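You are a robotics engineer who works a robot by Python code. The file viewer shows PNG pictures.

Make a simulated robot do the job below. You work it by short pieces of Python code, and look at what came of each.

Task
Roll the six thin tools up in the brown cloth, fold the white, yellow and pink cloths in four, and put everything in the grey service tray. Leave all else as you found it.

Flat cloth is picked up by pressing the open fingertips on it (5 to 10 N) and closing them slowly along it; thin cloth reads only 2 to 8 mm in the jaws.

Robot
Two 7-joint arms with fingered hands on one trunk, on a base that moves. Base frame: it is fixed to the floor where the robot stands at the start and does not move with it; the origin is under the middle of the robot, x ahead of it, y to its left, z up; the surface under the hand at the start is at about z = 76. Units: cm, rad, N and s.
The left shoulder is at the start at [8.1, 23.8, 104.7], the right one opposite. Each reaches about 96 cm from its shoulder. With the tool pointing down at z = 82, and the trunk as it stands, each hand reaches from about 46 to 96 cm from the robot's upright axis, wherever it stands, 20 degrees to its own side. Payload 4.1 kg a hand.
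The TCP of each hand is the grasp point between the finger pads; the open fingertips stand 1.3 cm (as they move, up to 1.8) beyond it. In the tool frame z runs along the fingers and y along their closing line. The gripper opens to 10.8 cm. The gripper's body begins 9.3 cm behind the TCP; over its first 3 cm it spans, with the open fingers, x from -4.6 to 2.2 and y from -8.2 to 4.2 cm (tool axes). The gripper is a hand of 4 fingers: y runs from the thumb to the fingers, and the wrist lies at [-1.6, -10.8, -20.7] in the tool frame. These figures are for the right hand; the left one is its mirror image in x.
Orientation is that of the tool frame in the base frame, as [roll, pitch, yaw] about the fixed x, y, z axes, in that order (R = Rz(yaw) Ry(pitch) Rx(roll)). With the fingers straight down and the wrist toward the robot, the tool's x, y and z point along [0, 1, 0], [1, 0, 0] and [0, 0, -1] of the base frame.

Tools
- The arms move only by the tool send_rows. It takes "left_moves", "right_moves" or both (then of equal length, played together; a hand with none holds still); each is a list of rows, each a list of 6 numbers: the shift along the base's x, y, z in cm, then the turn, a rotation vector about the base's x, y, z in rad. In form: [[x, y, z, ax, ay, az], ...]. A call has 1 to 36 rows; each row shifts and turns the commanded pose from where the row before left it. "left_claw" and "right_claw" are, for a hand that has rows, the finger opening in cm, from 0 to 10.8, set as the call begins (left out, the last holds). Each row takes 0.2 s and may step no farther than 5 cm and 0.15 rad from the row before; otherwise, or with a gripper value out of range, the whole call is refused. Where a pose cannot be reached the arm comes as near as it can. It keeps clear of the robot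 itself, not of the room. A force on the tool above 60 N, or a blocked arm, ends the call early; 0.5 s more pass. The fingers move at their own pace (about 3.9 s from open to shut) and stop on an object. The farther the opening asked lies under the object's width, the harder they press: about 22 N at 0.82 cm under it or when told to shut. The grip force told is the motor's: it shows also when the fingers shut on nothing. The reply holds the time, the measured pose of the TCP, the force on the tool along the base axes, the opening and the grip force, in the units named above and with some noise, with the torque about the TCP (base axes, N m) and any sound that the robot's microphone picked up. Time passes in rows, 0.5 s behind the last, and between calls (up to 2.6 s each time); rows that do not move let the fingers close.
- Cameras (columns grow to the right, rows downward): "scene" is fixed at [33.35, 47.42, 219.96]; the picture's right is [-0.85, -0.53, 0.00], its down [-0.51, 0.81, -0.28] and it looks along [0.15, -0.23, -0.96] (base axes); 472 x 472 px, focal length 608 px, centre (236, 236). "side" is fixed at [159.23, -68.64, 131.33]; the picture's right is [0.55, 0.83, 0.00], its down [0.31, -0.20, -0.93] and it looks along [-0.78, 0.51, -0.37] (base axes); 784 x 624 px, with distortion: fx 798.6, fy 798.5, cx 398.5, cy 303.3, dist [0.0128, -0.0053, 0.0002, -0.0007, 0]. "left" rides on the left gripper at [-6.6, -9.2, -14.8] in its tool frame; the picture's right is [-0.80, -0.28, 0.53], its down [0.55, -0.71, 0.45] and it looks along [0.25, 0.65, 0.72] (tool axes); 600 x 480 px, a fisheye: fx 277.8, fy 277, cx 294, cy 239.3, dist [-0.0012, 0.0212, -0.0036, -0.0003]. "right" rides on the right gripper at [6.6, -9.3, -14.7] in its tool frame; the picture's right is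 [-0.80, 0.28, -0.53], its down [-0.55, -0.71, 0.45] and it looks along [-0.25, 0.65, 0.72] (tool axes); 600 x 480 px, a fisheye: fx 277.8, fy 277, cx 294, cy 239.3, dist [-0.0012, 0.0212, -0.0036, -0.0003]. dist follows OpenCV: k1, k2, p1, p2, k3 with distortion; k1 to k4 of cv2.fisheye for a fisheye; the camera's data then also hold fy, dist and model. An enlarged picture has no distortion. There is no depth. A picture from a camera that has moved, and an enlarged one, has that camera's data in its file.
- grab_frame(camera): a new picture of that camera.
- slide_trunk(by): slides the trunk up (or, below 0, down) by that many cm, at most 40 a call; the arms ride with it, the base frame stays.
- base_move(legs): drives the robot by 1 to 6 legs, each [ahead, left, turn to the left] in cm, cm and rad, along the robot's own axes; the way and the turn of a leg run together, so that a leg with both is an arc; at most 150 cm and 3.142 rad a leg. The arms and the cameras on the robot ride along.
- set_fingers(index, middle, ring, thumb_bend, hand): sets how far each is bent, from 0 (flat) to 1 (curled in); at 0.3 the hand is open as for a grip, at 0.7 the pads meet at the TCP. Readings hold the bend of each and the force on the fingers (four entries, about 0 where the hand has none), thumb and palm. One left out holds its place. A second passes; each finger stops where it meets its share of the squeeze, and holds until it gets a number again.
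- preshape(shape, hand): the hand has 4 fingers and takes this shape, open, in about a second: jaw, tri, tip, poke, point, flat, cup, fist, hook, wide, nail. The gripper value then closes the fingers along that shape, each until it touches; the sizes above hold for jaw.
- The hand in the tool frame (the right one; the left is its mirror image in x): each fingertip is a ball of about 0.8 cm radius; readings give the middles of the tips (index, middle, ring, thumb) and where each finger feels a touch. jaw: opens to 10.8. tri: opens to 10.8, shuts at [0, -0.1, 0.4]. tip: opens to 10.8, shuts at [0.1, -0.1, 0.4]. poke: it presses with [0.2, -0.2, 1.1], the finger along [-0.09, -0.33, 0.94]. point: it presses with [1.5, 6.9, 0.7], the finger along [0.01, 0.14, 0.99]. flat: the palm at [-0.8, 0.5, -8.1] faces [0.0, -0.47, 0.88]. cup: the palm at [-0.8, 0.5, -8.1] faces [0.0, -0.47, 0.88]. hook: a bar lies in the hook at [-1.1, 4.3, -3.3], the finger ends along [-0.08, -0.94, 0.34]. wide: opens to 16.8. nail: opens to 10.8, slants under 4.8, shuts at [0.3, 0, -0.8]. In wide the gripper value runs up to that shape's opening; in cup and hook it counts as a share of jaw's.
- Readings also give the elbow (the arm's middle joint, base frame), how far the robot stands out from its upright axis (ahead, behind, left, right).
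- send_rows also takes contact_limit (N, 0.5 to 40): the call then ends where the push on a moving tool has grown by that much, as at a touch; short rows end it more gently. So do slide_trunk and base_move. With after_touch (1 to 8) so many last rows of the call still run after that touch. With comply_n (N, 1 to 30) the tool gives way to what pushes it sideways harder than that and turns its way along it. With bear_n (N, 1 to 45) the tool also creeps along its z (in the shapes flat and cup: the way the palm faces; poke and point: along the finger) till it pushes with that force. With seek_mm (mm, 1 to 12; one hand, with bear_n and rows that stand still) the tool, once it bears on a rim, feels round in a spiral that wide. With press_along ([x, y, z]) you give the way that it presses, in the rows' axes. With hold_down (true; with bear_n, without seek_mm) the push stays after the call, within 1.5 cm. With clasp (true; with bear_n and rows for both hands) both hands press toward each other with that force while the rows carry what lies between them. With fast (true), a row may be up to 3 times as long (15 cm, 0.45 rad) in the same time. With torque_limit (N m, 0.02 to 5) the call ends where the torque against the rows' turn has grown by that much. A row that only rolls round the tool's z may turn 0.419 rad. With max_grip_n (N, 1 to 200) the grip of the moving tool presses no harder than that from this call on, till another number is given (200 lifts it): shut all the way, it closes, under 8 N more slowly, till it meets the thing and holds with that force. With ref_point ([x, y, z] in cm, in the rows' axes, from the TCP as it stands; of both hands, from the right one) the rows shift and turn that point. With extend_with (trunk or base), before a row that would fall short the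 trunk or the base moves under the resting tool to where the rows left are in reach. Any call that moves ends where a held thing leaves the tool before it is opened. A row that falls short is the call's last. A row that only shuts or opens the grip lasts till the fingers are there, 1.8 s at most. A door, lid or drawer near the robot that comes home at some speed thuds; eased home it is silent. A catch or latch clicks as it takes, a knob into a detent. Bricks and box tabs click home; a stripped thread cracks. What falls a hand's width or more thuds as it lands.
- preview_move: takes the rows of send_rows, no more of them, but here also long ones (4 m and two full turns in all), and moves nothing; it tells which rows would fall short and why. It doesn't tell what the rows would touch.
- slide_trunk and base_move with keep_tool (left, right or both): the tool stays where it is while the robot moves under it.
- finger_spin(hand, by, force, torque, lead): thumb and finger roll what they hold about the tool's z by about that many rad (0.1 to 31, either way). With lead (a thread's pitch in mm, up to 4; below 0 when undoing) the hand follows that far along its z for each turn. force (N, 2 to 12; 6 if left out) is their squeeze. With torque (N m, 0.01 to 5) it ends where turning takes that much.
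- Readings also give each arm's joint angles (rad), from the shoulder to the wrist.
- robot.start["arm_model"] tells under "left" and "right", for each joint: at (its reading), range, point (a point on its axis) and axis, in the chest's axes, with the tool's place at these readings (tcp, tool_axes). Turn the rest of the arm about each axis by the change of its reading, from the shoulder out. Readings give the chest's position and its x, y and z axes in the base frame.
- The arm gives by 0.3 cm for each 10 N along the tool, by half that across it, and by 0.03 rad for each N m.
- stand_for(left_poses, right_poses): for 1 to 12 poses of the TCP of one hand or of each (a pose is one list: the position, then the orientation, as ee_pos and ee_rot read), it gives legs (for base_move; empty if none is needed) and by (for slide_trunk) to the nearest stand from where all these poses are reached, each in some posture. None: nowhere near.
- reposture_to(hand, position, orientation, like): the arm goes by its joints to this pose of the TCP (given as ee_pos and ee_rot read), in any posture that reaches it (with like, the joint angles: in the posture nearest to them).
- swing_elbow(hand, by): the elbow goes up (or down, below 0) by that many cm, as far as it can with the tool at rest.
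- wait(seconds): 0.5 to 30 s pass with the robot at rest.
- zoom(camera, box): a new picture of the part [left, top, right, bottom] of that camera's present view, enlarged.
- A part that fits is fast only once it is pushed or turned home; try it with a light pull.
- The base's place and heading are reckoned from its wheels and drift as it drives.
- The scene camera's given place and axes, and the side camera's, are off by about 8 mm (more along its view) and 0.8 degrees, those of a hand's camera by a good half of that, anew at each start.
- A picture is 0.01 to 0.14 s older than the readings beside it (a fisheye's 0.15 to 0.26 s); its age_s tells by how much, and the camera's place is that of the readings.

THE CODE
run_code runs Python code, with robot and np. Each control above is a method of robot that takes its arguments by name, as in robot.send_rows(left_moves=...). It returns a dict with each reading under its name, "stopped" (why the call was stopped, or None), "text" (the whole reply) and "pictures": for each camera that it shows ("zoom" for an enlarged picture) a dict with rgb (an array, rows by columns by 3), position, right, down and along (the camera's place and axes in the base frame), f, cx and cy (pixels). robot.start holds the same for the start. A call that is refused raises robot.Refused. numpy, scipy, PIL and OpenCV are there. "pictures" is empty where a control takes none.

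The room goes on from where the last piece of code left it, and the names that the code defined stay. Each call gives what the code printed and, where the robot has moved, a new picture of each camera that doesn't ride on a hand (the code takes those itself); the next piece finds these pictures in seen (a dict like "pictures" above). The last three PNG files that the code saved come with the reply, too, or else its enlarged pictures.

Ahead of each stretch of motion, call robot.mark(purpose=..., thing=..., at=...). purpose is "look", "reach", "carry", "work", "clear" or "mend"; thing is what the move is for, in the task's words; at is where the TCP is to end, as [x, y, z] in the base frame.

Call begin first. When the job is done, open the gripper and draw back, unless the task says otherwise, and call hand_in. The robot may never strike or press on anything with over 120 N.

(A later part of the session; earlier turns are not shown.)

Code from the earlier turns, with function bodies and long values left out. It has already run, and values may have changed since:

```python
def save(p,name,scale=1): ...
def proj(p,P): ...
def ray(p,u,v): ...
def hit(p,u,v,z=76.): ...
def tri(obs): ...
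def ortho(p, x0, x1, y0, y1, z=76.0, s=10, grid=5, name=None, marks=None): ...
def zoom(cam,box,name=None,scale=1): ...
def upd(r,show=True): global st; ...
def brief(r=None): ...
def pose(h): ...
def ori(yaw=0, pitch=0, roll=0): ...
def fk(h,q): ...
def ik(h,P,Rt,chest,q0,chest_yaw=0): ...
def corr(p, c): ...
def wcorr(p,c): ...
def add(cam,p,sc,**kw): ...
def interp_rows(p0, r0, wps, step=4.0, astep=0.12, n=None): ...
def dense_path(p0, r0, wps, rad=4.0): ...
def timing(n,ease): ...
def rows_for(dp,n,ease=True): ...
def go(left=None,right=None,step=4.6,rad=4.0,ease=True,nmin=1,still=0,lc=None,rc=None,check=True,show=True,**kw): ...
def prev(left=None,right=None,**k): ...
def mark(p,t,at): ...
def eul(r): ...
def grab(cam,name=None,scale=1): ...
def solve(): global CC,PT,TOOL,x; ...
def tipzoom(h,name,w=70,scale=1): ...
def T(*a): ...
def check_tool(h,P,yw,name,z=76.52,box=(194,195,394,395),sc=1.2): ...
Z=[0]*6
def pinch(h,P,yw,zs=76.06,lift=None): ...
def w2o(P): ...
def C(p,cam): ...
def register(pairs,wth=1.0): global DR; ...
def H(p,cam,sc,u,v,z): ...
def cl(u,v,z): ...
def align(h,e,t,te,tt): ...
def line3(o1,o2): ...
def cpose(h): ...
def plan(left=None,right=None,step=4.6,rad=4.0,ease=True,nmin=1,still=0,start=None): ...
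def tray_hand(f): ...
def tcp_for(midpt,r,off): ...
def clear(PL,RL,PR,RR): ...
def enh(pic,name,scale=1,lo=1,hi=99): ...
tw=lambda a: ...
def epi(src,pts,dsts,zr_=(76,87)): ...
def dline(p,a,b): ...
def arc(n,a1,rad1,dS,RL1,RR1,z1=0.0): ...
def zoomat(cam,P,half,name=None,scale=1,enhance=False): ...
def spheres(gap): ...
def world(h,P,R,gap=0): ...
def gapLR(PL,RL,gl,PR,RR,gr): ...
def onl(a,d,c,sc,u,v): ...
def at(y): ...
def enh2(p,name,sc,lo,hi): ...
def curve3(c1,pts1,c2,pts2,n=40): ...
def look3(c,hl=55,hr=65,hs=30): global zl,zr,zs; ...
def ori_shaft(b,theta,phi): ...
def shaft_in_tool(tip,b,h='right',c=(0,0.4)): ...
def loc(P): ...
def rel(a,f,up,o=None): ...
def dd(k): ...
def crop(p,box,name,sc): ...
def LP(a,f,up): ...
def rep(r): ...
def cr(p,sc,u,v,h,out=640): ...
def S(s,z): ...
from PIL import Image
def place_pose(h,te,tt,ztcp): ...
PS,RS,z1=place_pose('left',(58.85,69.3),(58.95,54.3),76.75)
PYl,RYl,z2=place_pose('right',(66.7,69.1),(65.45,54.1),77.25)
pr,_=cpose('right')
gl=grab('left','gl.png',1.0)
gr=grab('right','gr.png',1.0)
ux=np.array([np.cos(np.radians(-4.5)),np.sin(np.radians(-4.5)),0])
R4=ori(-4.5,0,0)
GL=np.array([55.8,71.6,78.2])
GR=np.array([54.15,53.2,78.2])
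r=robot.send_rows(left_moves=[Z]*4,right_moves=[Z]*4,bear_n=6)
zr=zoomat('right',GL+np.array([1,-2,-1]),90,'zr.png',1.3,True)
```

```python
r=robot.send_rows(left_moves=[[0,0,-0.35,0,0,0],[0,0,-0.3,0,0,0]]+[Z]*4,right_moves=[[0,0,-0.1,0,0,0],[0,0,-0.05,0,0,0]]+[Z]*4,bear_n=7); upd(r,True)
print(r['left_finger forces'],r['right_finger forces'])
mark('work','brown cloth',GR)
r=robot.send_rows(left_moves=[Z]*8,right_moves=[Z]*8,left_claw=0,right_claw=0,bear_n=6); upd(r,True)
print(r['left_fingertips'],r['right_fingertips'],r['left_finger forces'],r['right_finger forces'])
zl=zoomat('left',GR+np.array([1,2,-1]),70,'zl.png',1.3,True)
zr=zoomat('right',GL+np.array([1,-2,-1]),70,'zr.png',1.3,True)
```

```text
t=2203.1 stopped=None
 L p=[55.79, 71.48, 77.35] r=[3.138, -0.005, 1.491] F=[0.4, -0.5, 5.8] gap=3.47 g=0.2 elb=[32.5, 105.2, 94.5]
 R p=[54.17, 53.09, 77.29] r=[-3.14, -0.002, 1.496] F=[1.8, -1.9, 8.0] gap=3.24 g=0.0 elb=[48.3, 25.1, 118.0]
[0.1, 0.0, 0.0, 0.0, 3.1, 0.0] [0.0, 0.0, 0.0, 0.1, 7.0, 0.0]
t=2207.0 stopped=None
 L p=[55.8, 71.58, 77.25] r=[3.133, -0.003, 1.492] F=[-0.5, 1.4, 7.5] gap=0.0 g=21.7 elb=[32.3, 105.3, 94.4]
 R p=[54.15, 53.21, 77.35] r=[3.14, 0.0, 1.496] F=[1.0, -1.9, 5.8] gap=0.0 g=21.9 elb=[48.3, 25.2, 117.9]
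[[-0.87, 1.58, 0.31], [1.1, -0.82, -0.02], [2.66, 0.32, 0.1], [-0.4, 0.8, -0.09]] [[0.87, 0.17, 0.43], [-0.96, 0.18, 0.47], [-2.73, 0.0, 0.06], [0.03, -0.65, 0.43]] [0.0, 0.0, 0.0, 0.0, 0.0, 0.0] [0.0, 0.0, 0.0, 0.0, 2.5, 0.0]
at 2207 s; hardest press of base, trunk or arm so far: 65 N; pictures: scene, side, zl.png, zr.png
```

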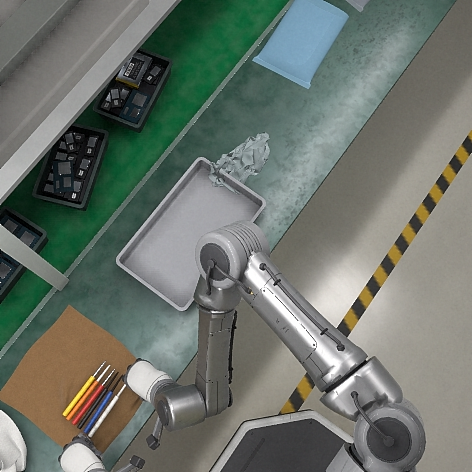

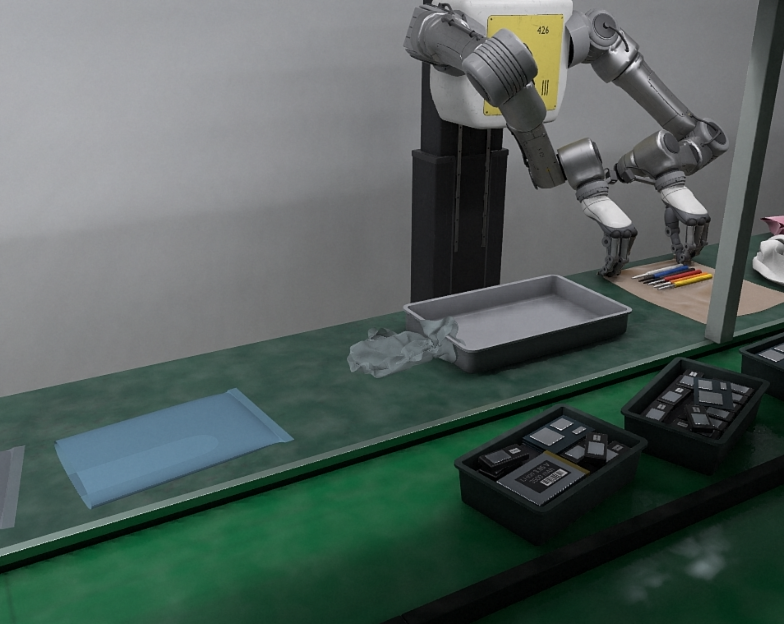

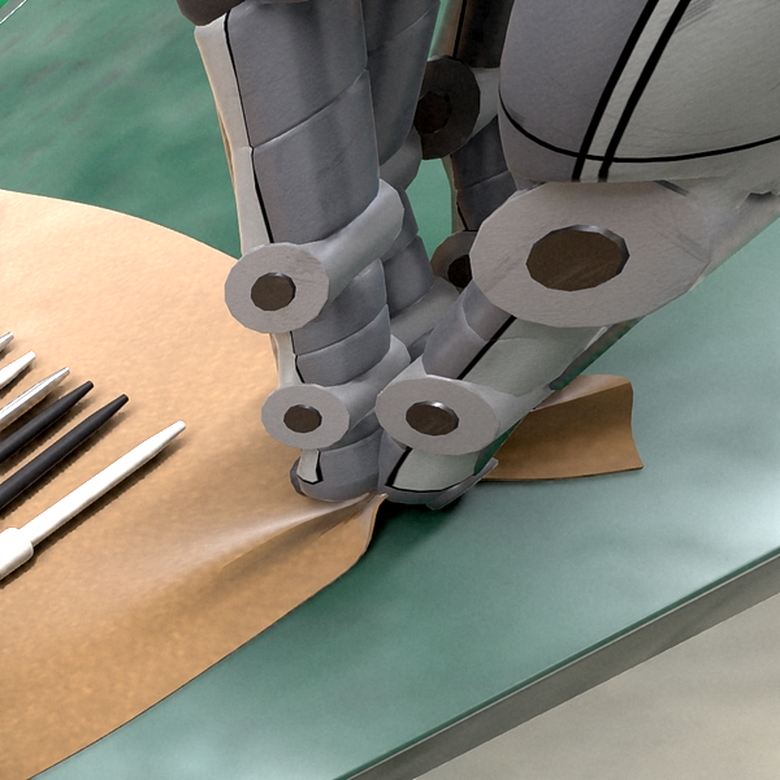

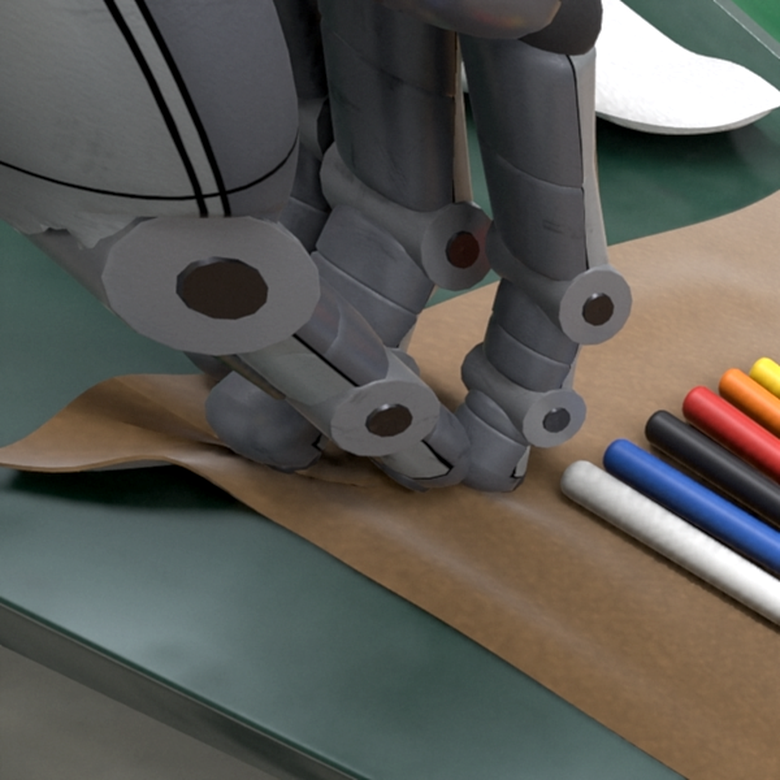

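```python
pl,Rl=cpose('left')
mark('mend','brown cloth',[54.5,71.6,77.3])
RLp=ori(-4.5,-4,0)
r=go(left=[(pl+np.array([0,0,1.2]),None)],step=0.7,show=False)
r=go(left=[(pl+np.array([-0.6,0,1.6]),RLp)],step=0.5,lc=3.8,still=4)
gl=grab('left','gl.png',1.0); gr=grab('right','gr.png',1.0)
zr=zoomat('right',GL+np.array([-1,-1,-1]),70,'zr.png',1.3,True)
o1=ortho(C(gl,'left'),46,70,46,80,76.2,18,2,'o1.png'); o2=ortho(C(gr,'right'),46,70,46,80,76.2,18,2,'o2.png')
Image.fromarray(np.hstack([np.array(Image.open('o1.png').convert('RGB')),np.array(Image.open('o2.png').convert('RGB'))])).save('o.png')
zr=zoomat('right',GL+np.array([-1,-1,-1]),70,'zr.png',1.3,True)
```

```text
t=2209.6 stopped=None
 L p=[55.19, 71.55, 78.52] r=[3.075, -0.002, 1.499] F=[2.2, -0.3, -0.5] gap=3.62 g=0.0 elb=[31.5, 105.5, 94.0]
 R p=[54.16, 53.21, 77.35] r=[-3.142, 0.0, 1.496] F=[0.5, -1.8, 6.0] gap=0.0 g=22.2 elb=[48.3, 25.2, 118.0]
at 2210 s; hardest press of base, trunk or arm so far: 65 N; pictures: scene, side, o2.png, o.png, zr.png
```

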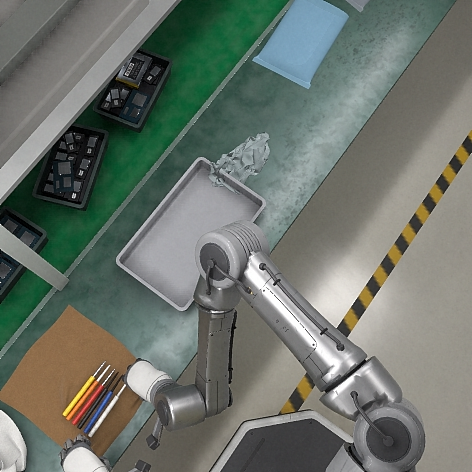

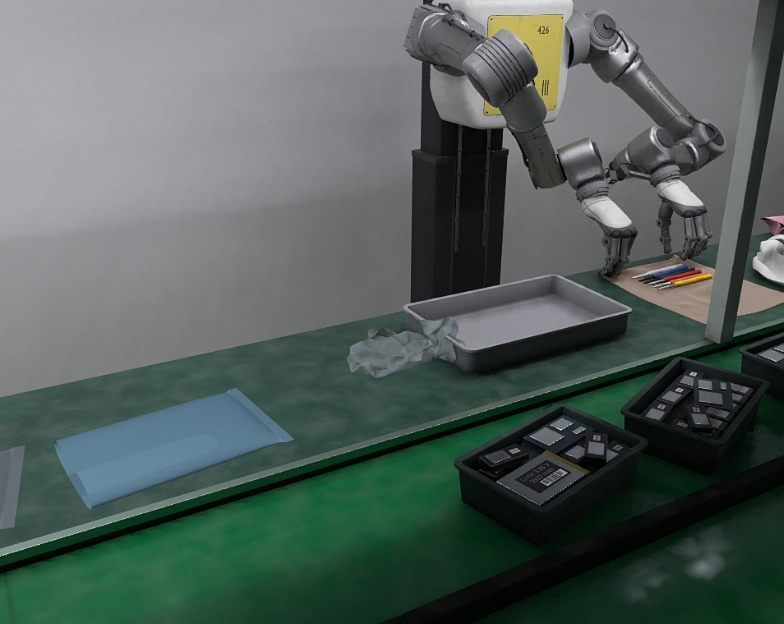

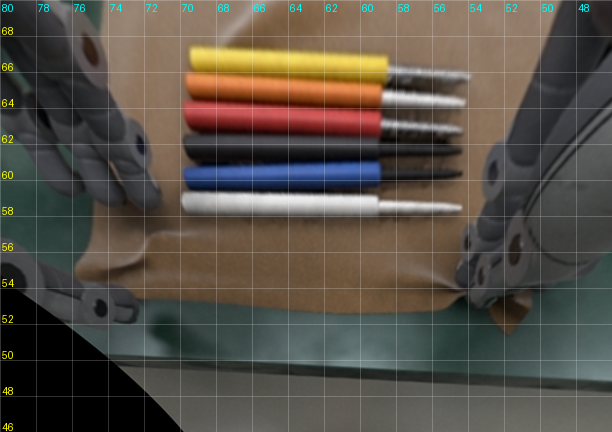

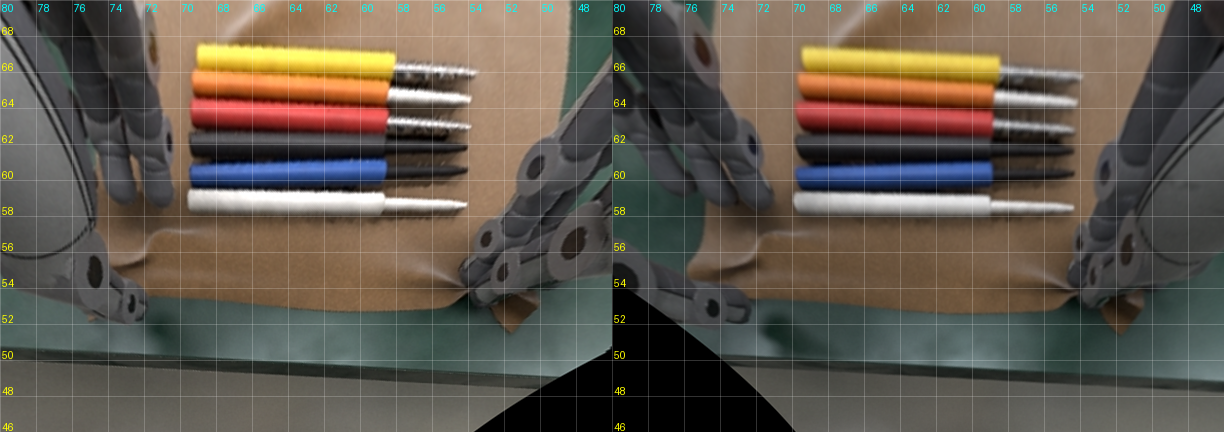

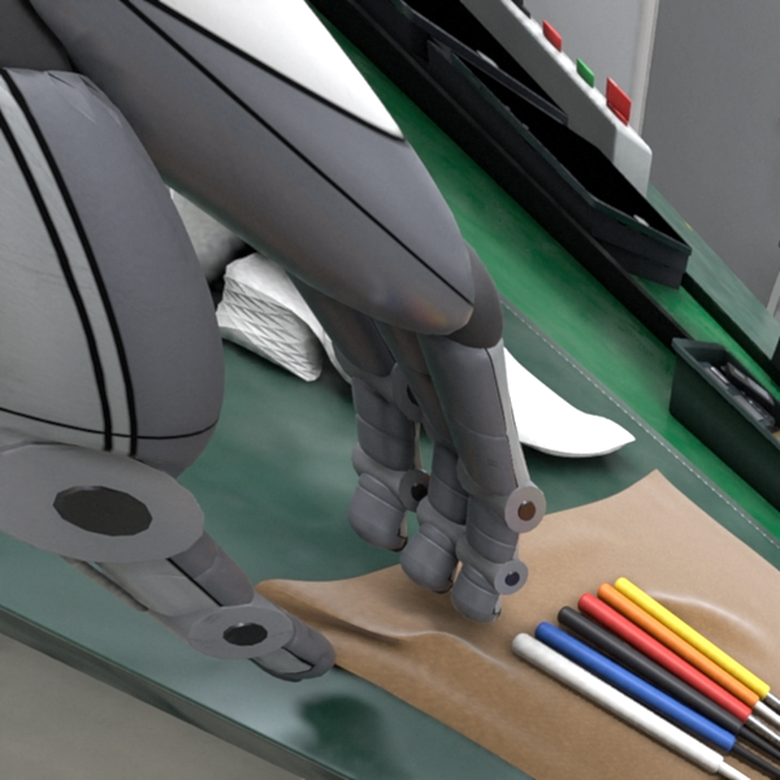

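```python
RLp=ori(-4.5,-2.5,0)
r=go(left=[(np.array([55.0,71.3,77.4]),RLp)],step=0.6,show=False)
r=robot.send_rows(left_moves=[Z]*4,bear_n=8); upd(r,True); print(r['left_finger forces'])
r=robot.send_rows(left_moves=[Z]*8,left_claw=0,bear_n=7); upd(r,True)
print(r['left_fingertips'],r['left_finger forces'])
zr=zoomat('right',GL+np.array([-1,-1,-1]),60,'zr.png',1.3,True)
zl=zoomat('left',GL+np.array([-1,-1,-1]),70,'zl.png',1.3,True)
```

```text
t=2211.8 stopped=None
 L p=[55.07, 71.34, 77.46] r=[3.1, 0.002, 1.489] F=[0.8, 1.2, 8.1] gap=3.71 g=0.1 elb=[31.4, 105.3, 93.8]
 R p=[54.16, 53.21, 77.35] r=[3.14, 0.0, 1.494] F=[1.0, -1.6, 5.7] gap=0.0 g=22.0 elb=[48.3, 25.2, 117.9]
[0.1, 0.0, 0.0, 0.1, 6.7, 0.1]
t=2215.9 stopped=None
 L p=[55.03, 71.34, 77.3] r=[3.094, 0.002, 1.49] F=[-0.9, 0.5, 6.6] gap=0.0 g=22.7 elb=[31.3, 105.3, 93.7]
 R p=[54.16, 53.21, 77.35] r=[3.14, 0.0, 1.494] F=[0.7, -1.6, 5.6] gap=0.0 g=22.4 elb=[48.3, 25.2, 117.9]
[[-1.08, 0.34, 0.5], [1.1, -0.61, 0.12], [2.74, 0.02, 0.05], [-0.16, -0.17, 0.23]] [0.0, 0.1, 0.0, 0.0, 0.0, 0.0]
at 2216 s; hardest press of base, trunk or arm so far: 65 N; pictures: scene, side, zr.png, zl.png
```

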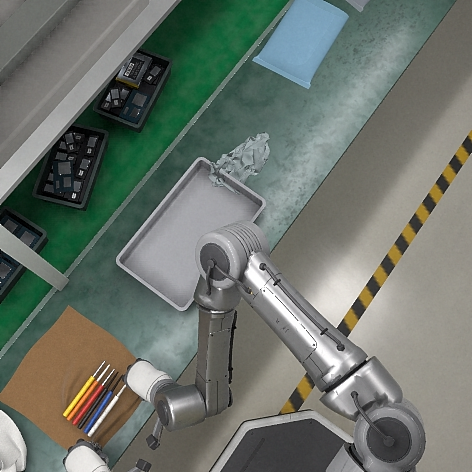

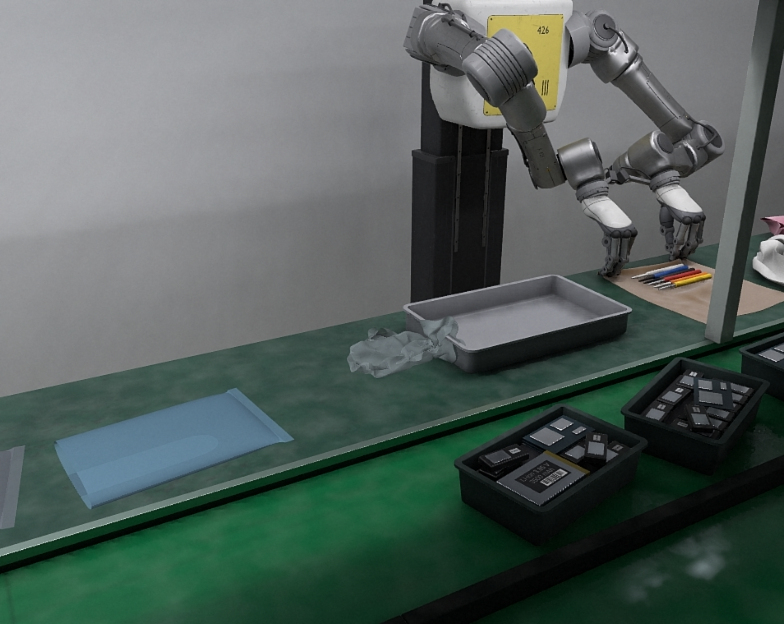

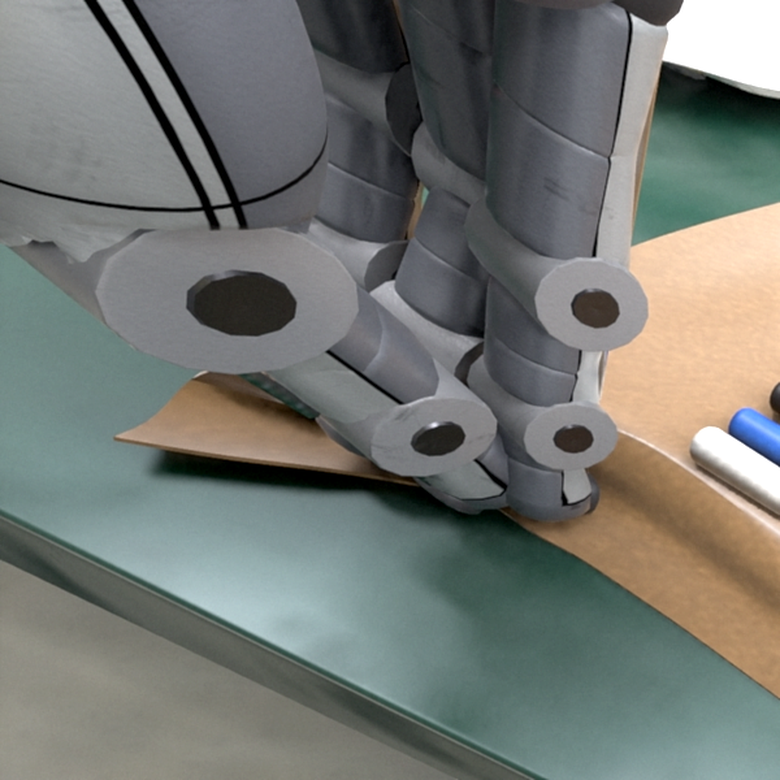

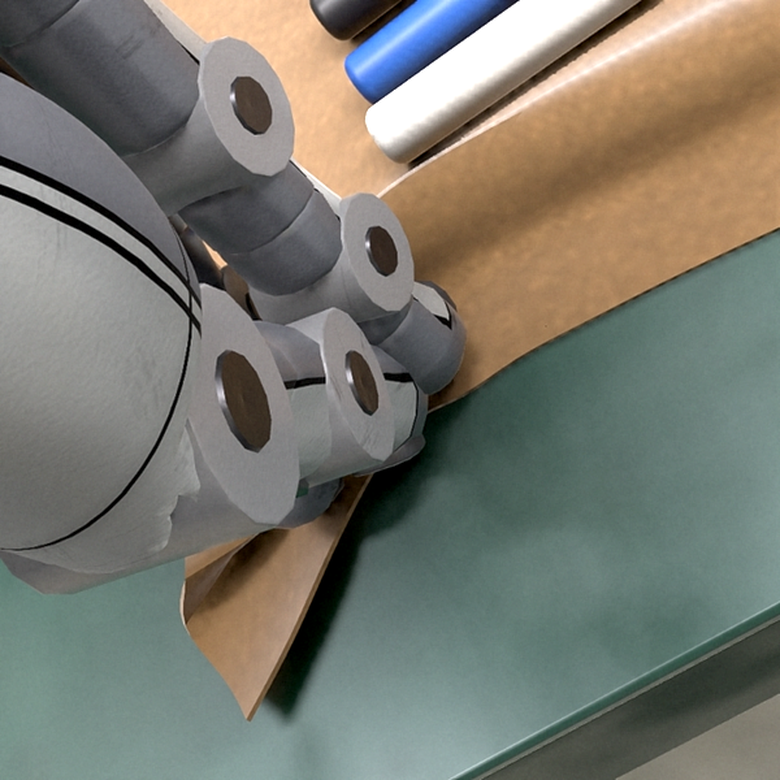

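```python
r=robot.send_rows(left_moves=[[0,0,0.7,0,0,0],[0.2,0,0.9,0,0,0]],right_moves=[[0,0,0.7,0,0,0],[0.2,0,0.9,0,0,0]]); upd(r,True)
zr=zoomat('right',GL+np.array([-1,-2,-1]),65,'zr.png',1.3,True)
zl=zoomat('left',GR+np.array([0,2,-1]),65,'zl.png',1.3,True)
```

```text
t=2216.8 stopped=None
 L p=[55.27, 71.33, 78.72] r=[3.096, 0.002, 1.49] F=[0.9, -0.5, 0.1] gap=0.0 g=22.1 elb=[31.8, 105.3, 94.11]
 R p=[54.35, 53.16, 78.64] r=[-3.142, 0.0, 1.494] F=[1.7, -1.3, -1.8] gap=0.0 g=21.8 elb=[48.2, 24.9, 118.9]
at 2218 s; hardest press of base, trunk or arm so far: 65 N; pictures: scene, side, zr.png, zl.png
```

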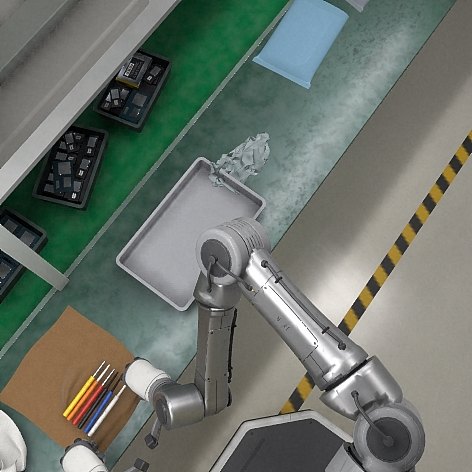

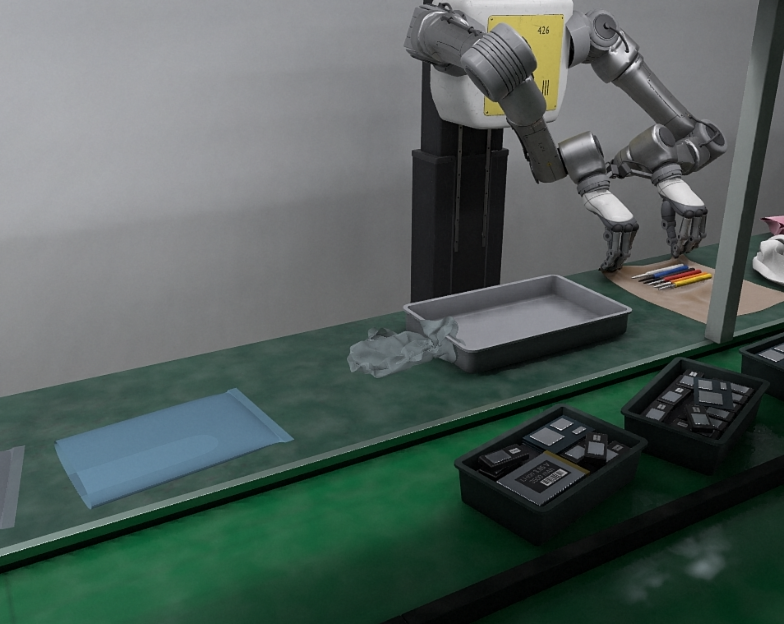

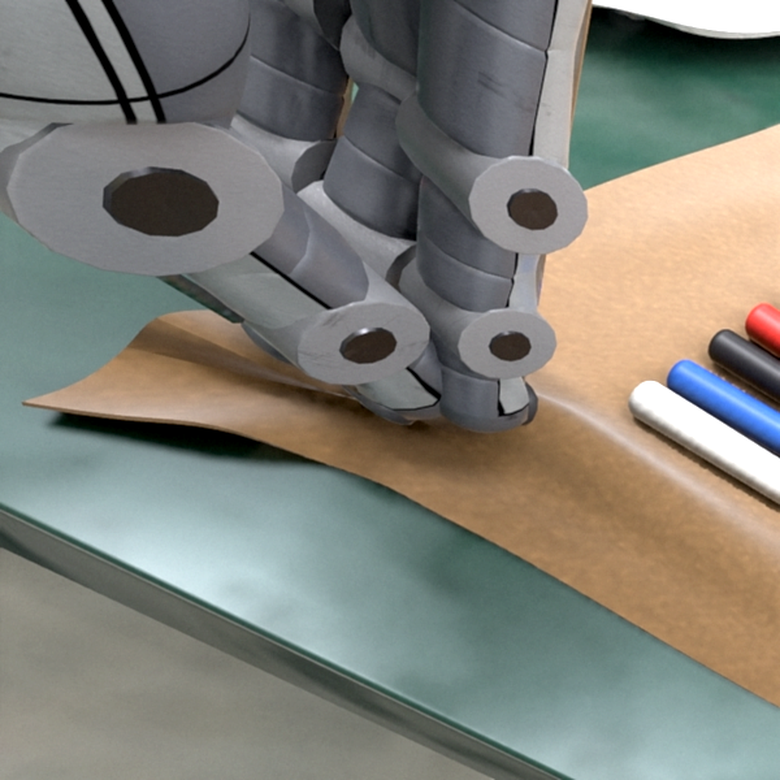

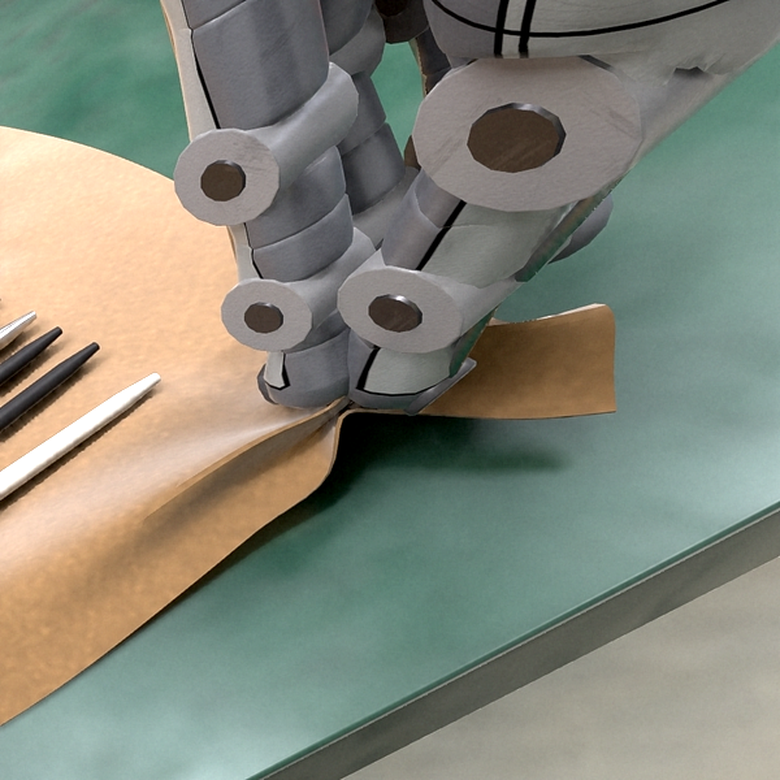

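```python
E=[H(zr,'right',1.3,u_,v_,76.2) for u_,v_ in [(300,457),(395,490),(500,550),(620,610)]]; print(np.round(E,2))
print('ridge',H(zr,'right',1.3,560,405,77.0),'silver end',H(zr,'right',1.3,635,400,76.65))
E=np.array(E); xe=np.interp(71.7,E[::-1,1],E[::-1,0]); print(xe)
RLp=ori(-4.5,-1,0); PLn=np.array([xe+0.8+2.7,71.5,77.45])
pl,_=cpose('left')
r=go(left=[(np.array([PLn[0],PLn[1],79.1]),RLp)],step=0.5,lc=3.9,still=3,show=False)
r=go(left=[(PLn,RLp)],step=0.8,show=False)
r=robot.send_rows(left_moves=[Z]*4,bear_n=9); upd(r,True); print(r['left_finger forces'],r['left_fingertips'])
r=robot.send_rows(left_moves=[Z]*8,left_claw=0,bear_n=8); upd(r,True)
print(r['left_fingertips'],r['left_finger forces'])
r=robot.send_rows(left_moves=[[0,0,0.8,0,0,0],[0,0,0.9,0,0,0]]); upd(r,True)
zr=zoomat('right',GL+np.array([1,-2,-1]),65,'zr.png',1.3,True)
zl=zoomat('left',GL+np.array([1,-3,-1]),90,'zl.png',1.3,True)
```

```text
[[53.28 72.21 76.2 ]
 [53.55 70.82 76.2 ]
 [53.4  68.79 76.2 ]
 [53.4  66.4  76.2 ]]
ridge [56.76098734 69.9764821  77.        ] silver end [58.20640266 69.3491741  76.65      ]
53.383408897577326
t=2222.5 stopped=None
 L p=[56.9, 71.44, 77.41] r=[3.128, 0.002, 1.49] F=[0.4, 0.6, 9.5] gap=3.77 g=0.0 elb=[32.4, 104.9, 94.1]
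 R p=[54.35, 53.13, 78.64] r=[-3.142, 0.0, 1.494] F=[1.5, -1.2, -1.8] gap=0.0 g=22.0 elb=[48.2, 24.8, 118.9]
[0.1, 0.0, 0.1, 0.1, 1.3, 0.0] [[-0.9, 2.65, 0.39], [0.98, 2.67, 0.39], [2.73, 2.73, 0.05], [0.15, -2.87, 0.28]]
t=2226.4 stopped=None
 L p=[57.0, 71.44, 77.26] r=[3.122, 0.002, 1.49] F=[-0.1, 0.8, 8.3] gap=0.0 g=22.5 elb=[32.3, 104.8, 94.0]
 R p=[54.34, 53.13, 78.67] r=[-3.142, 0.0, 1.494] F=[1.6, -1.4, -1.8] gap=0.0 g=22.4 elb=[48.2, 24.8, 118.9]
[[-0.89, -0.09, 0.33], [0.8, -0.14, 0.36], [2.71, 0.05, 0.13], [-0.12, -1.1, 0.21]] [0.0, 0.0, 0.0, 0.0, 0.3, 0.0]
t=2227.3 stopped=None
 L p=[56.94, 71.46, 78.61] r=[3.126, 0.002, 1.49] F=[0.3, 0.0, 0.2] gap=0.0 g=22.0 elb=[32.6, 104.9, 94.4]
 R p=[54.39, 53.12, 78.65] r=[-3.142, 0.0, 1.494] F=[1.6, -1.5, -1.7] gap=0.0 g=22.4 elb=[48.2, 24.8, 118.9]
at 2227 s; hardest press of base, trunk or arm so far: 65 N; pictures: scene, side, zr.png, zl.png
```

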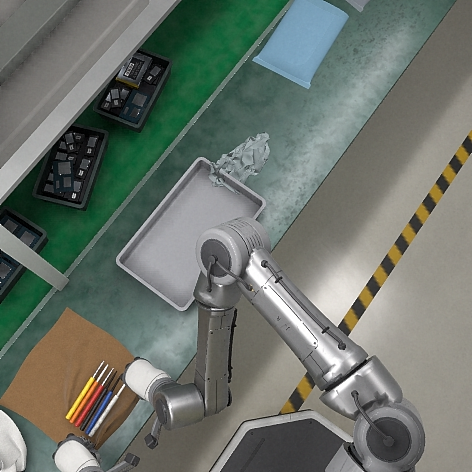

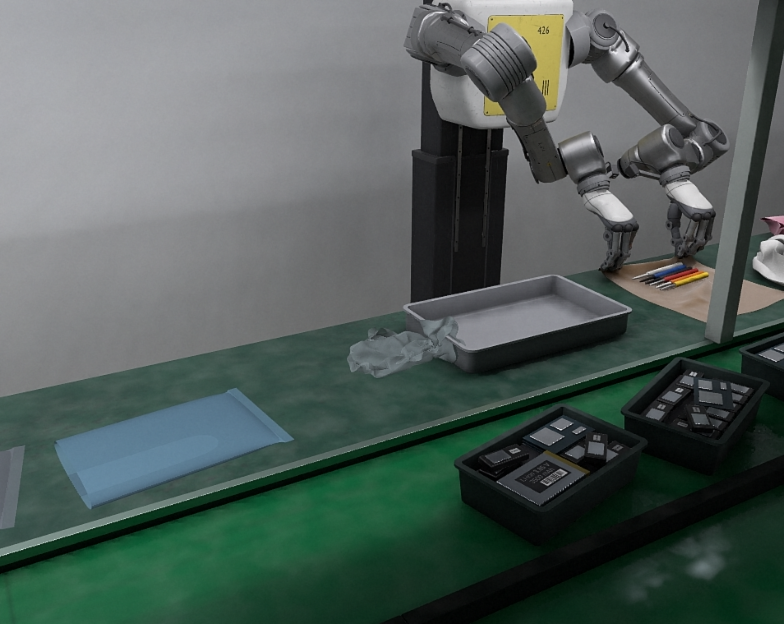

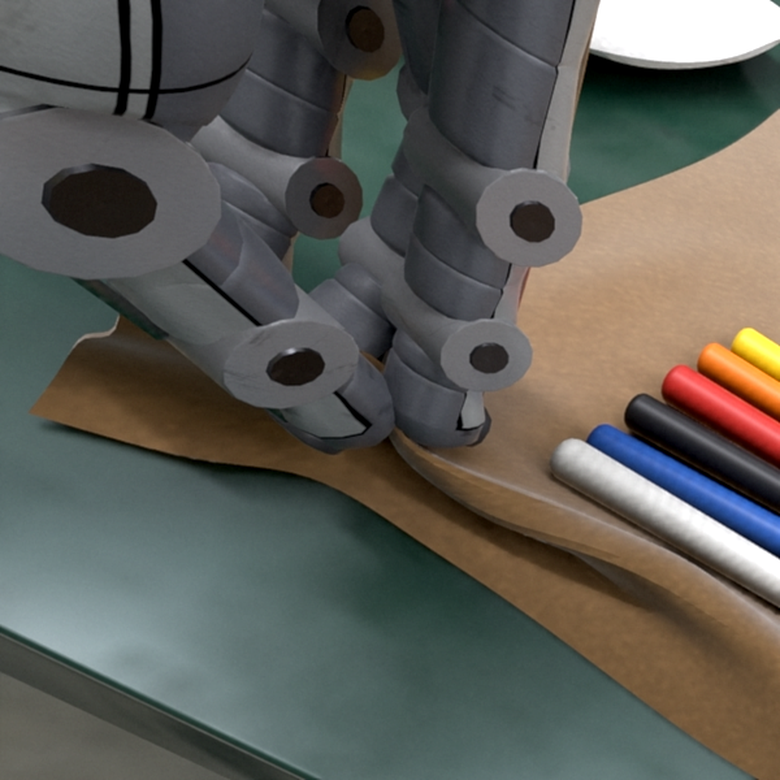

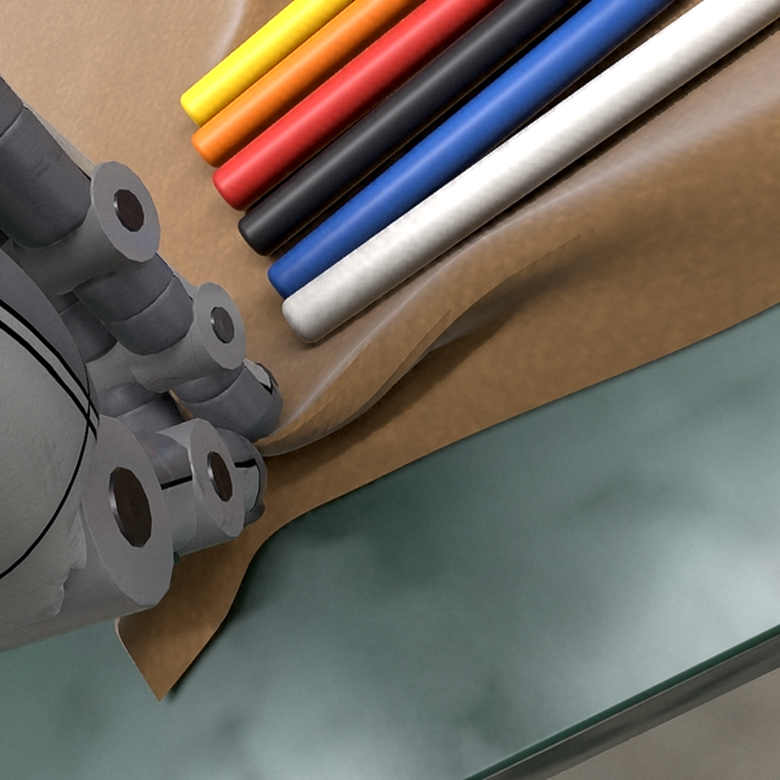

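```python
mark('work','brown cloth',[65,52.5,79])
def Rp(p,roll=0,yaw=-4.5): return ori(yaw,p,roll)
r=go(left=[(np.array([58.8,71.5,80.3]),Rp(8)),(np.array([61.5,71.4,81.0]),Rp(20))],right=[(np.array([56.8,52.9,81.3]),Rp(8)),(np.array([60.8,52.5,82.2]),Rp(20))],step=1.0)
Pv=np.array([61,62,78])
zr=zoomat('right',Pv+np.array([0,4,0]),110,'zr.png',1.4,True)
zl=zoomat('left',Pv+np.array([0,-4,0]),110,'zl.png',1.4,True)
zs=zoomat('side',Pv,60,'zs.png',1.3,True)
```

```text
t=2230.0 stopped=None
 L p=[61.46, 71.37, 81.03] r=[-2.794, -0.003, 1.491] F=[-0.4, -0.4, -1.0] gap=0.0 g=22.4 elb=[39.8, 101.5, 98.7]
 R p=[60.84, 52.47, 82.17] r=[-2.793, 0.002, 1.495] F=[2.1, -2.6, 0.1] gap=0.0 g=22.2 elb=[48.1, 25.5, 126.6]
at 2230 s; hardest press of base, trunk or arm so far: 65 N; pictures: scene, side, zr.png, zl.png, zs.png
```

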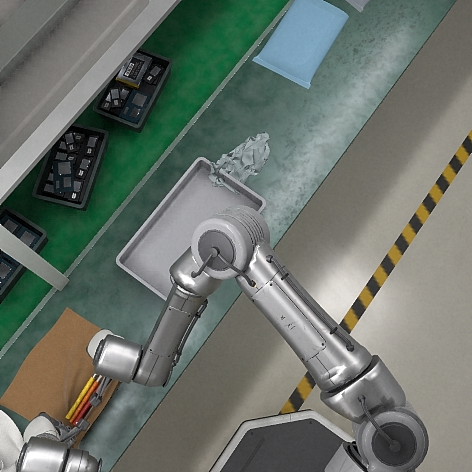

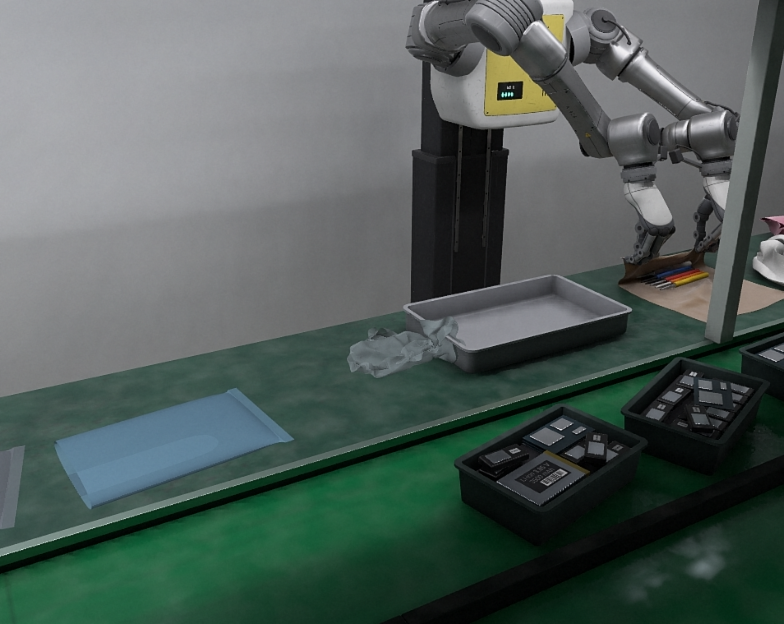

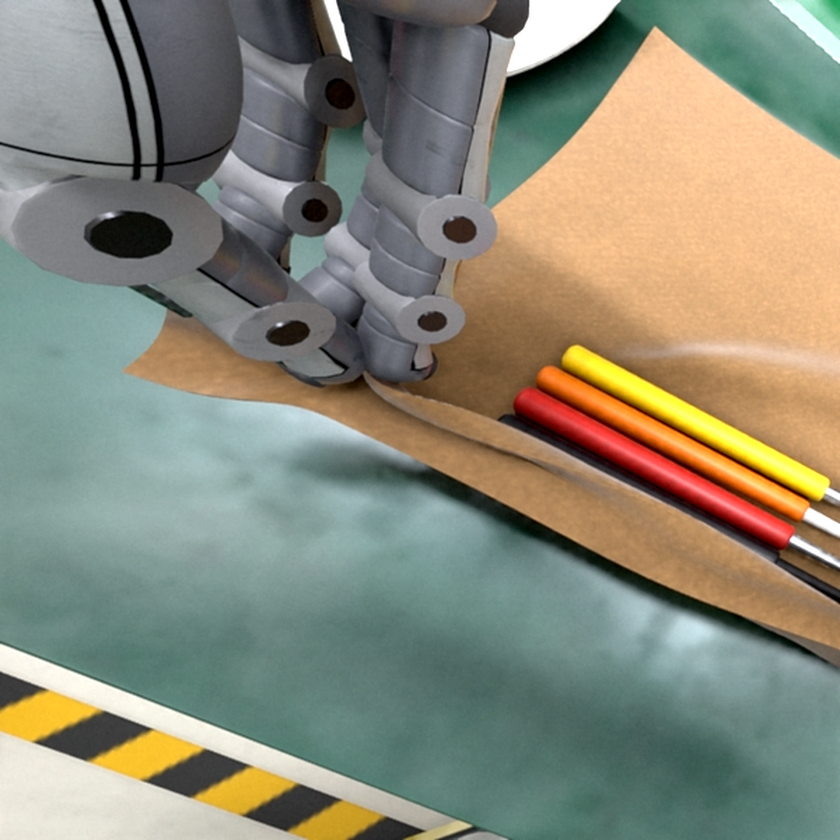

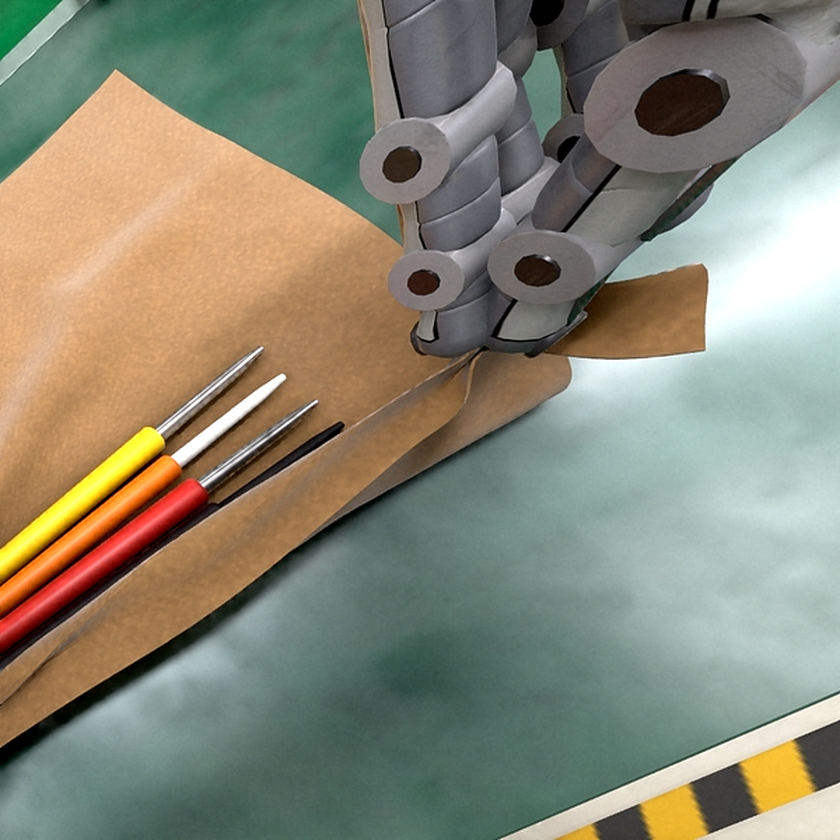

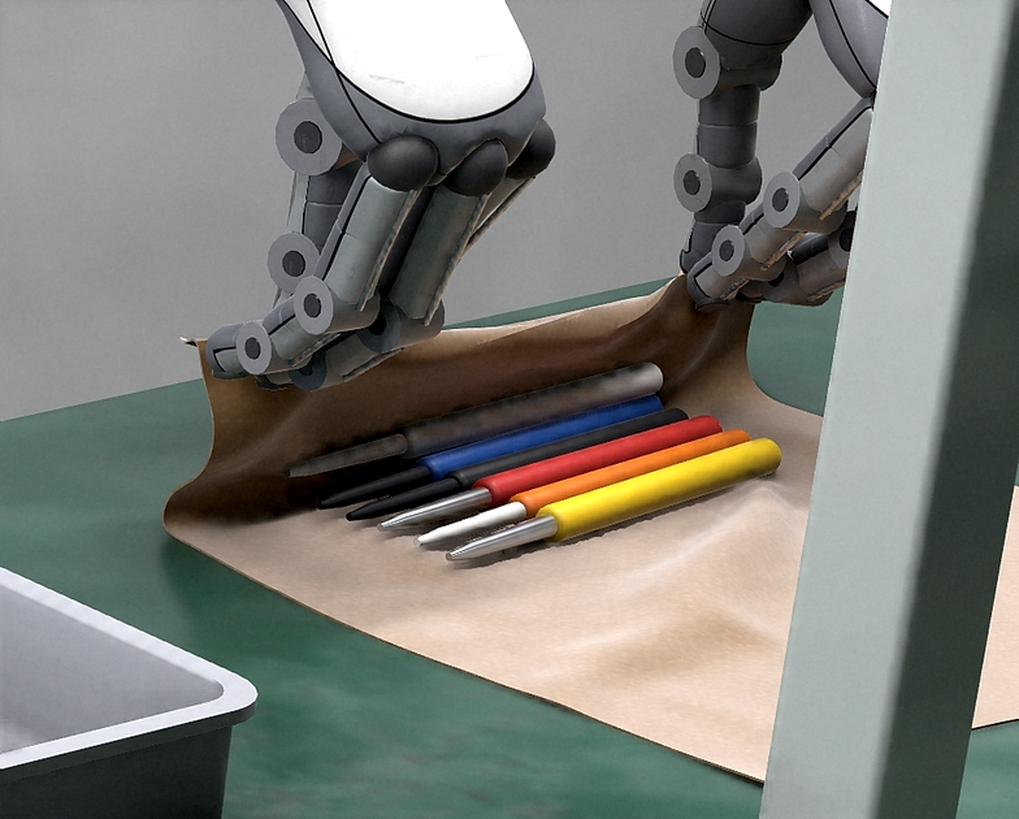

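```python
print('yellow end',T(('right',zr,1.4,567,357),('side',zs,1.3,777,455)))
print('yellow tip',T(('left',zl,1.4,263,349),('side',zs,1.3,448,558)))
print('red end',T(('right',zr,1.4,519,402),('side',zs,1.3,718,430)),'black tip',T(('left',zl,1.4,343,425),('side',zs,1.3,348,516)))
print('right corner',T(('left',zl,1.4,706,350),('side',zs,1.3,182,338)),'crease R',H(zl,'left',1.4,570,372,76.8),H(zs,'side',1.3,165,520,76.6))
print('FR',H(zl,'left',1.4,116,70,76.15),'FL',H(zr,'right',1.4,654,27,76.15))
c=C(zs,'side')
for y in (69.3,):
    for x in (59,60,61,62):
        print(x,[np.round(proj(c,np.array([x,y,z]))*1.3) for z in (76.6,77.5,78.3)])
```

```text
yellow end (array([64.9 , 69.19, 76.57]), array([0.06, 0.06]))
yellow tip (array([65.5 , 54.03, 76.55]), array([0.03, 0.03]))
red end (array([62.56, 69.42, 76.6 ]), array([0.1, 0.1])) black tip (array([61.6 , 54.32, 76.54]), array([0.05, 0.05]))
right corner (array([57.46, 51.17, 81.36]), array([0.07, 0.07])) crease R [58.90263689 49.58938519 76.8       ] [59.19059281 49.43217058 76.6       ]
FR [80.59330181 48.69424251 76.15      ] FL [80.57500178 75.20434573 76.15      ]
59 [array([616., 399.]), array([620., 371.]), array([623., 346.])]
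60 [array([642., 408.]), array([647., 380.]), array([650., 355.])]
61 [array([669., 417.]), array([674., 389.]), array([678., 364.])]
62 [array([697., 427.]), array([701., 398.]), array([705., 373.])]
at 2230 s; hardest press of base, trunk or arm so far: 65 N; pictures: none, as the robot has not moved
```

```python
Lw=[(np.array([63.8,71.3,80.7]),Rp(35,0,-2)),(np.array([65.7,71.3,79.7]),Rp(48,0,-1))]
Rw=[(np.array([63.9,52.4,81.6]),Rp(35,0,-2)),(np.array([66.6,52.4,79.9]),Rp(48,0,-1))]
print(gapLR(Lw[1][0],Lw[1][1],0,Rw[1][0],Rw[1][1],0))
r=go(left=Lw,right=Rw,step=1.0)
Pv=np.array([64,62,78])
zr=zoomat('right',Pv+np.array([0,4,0]),110,'zr.png',1.4,True)
zl=zoomat('left',Pv+np.array([0,-4,0]),110,'zl.png',1.4,True)
zs=zoomat('side',Pv,60,'zs.png',1.3,True)
```

```text
(1.8, 15, 15)
t=2232.5 stopped=None
 L p=[65.74, 71.32, 79.64] r=[-2.304, 0.001, 1.556] F=[0.3, -1.4, 1.1] gap=0.0 g=22.1 elb=[45.9, 93.5, 102.3]
 R p=[66.51, 52.48, 79.91] r=[-2.302, 0.0, 1.552] F=[2.3, -4.2, 0.7] gap=0.0 g=21.9 elb=[49.9, 33.0, 119.0]
at 2233 s; hardest press of base, trunk or arm so far: 65 N; pictures: scene, side, zr.png, zl.png, zs.png
```

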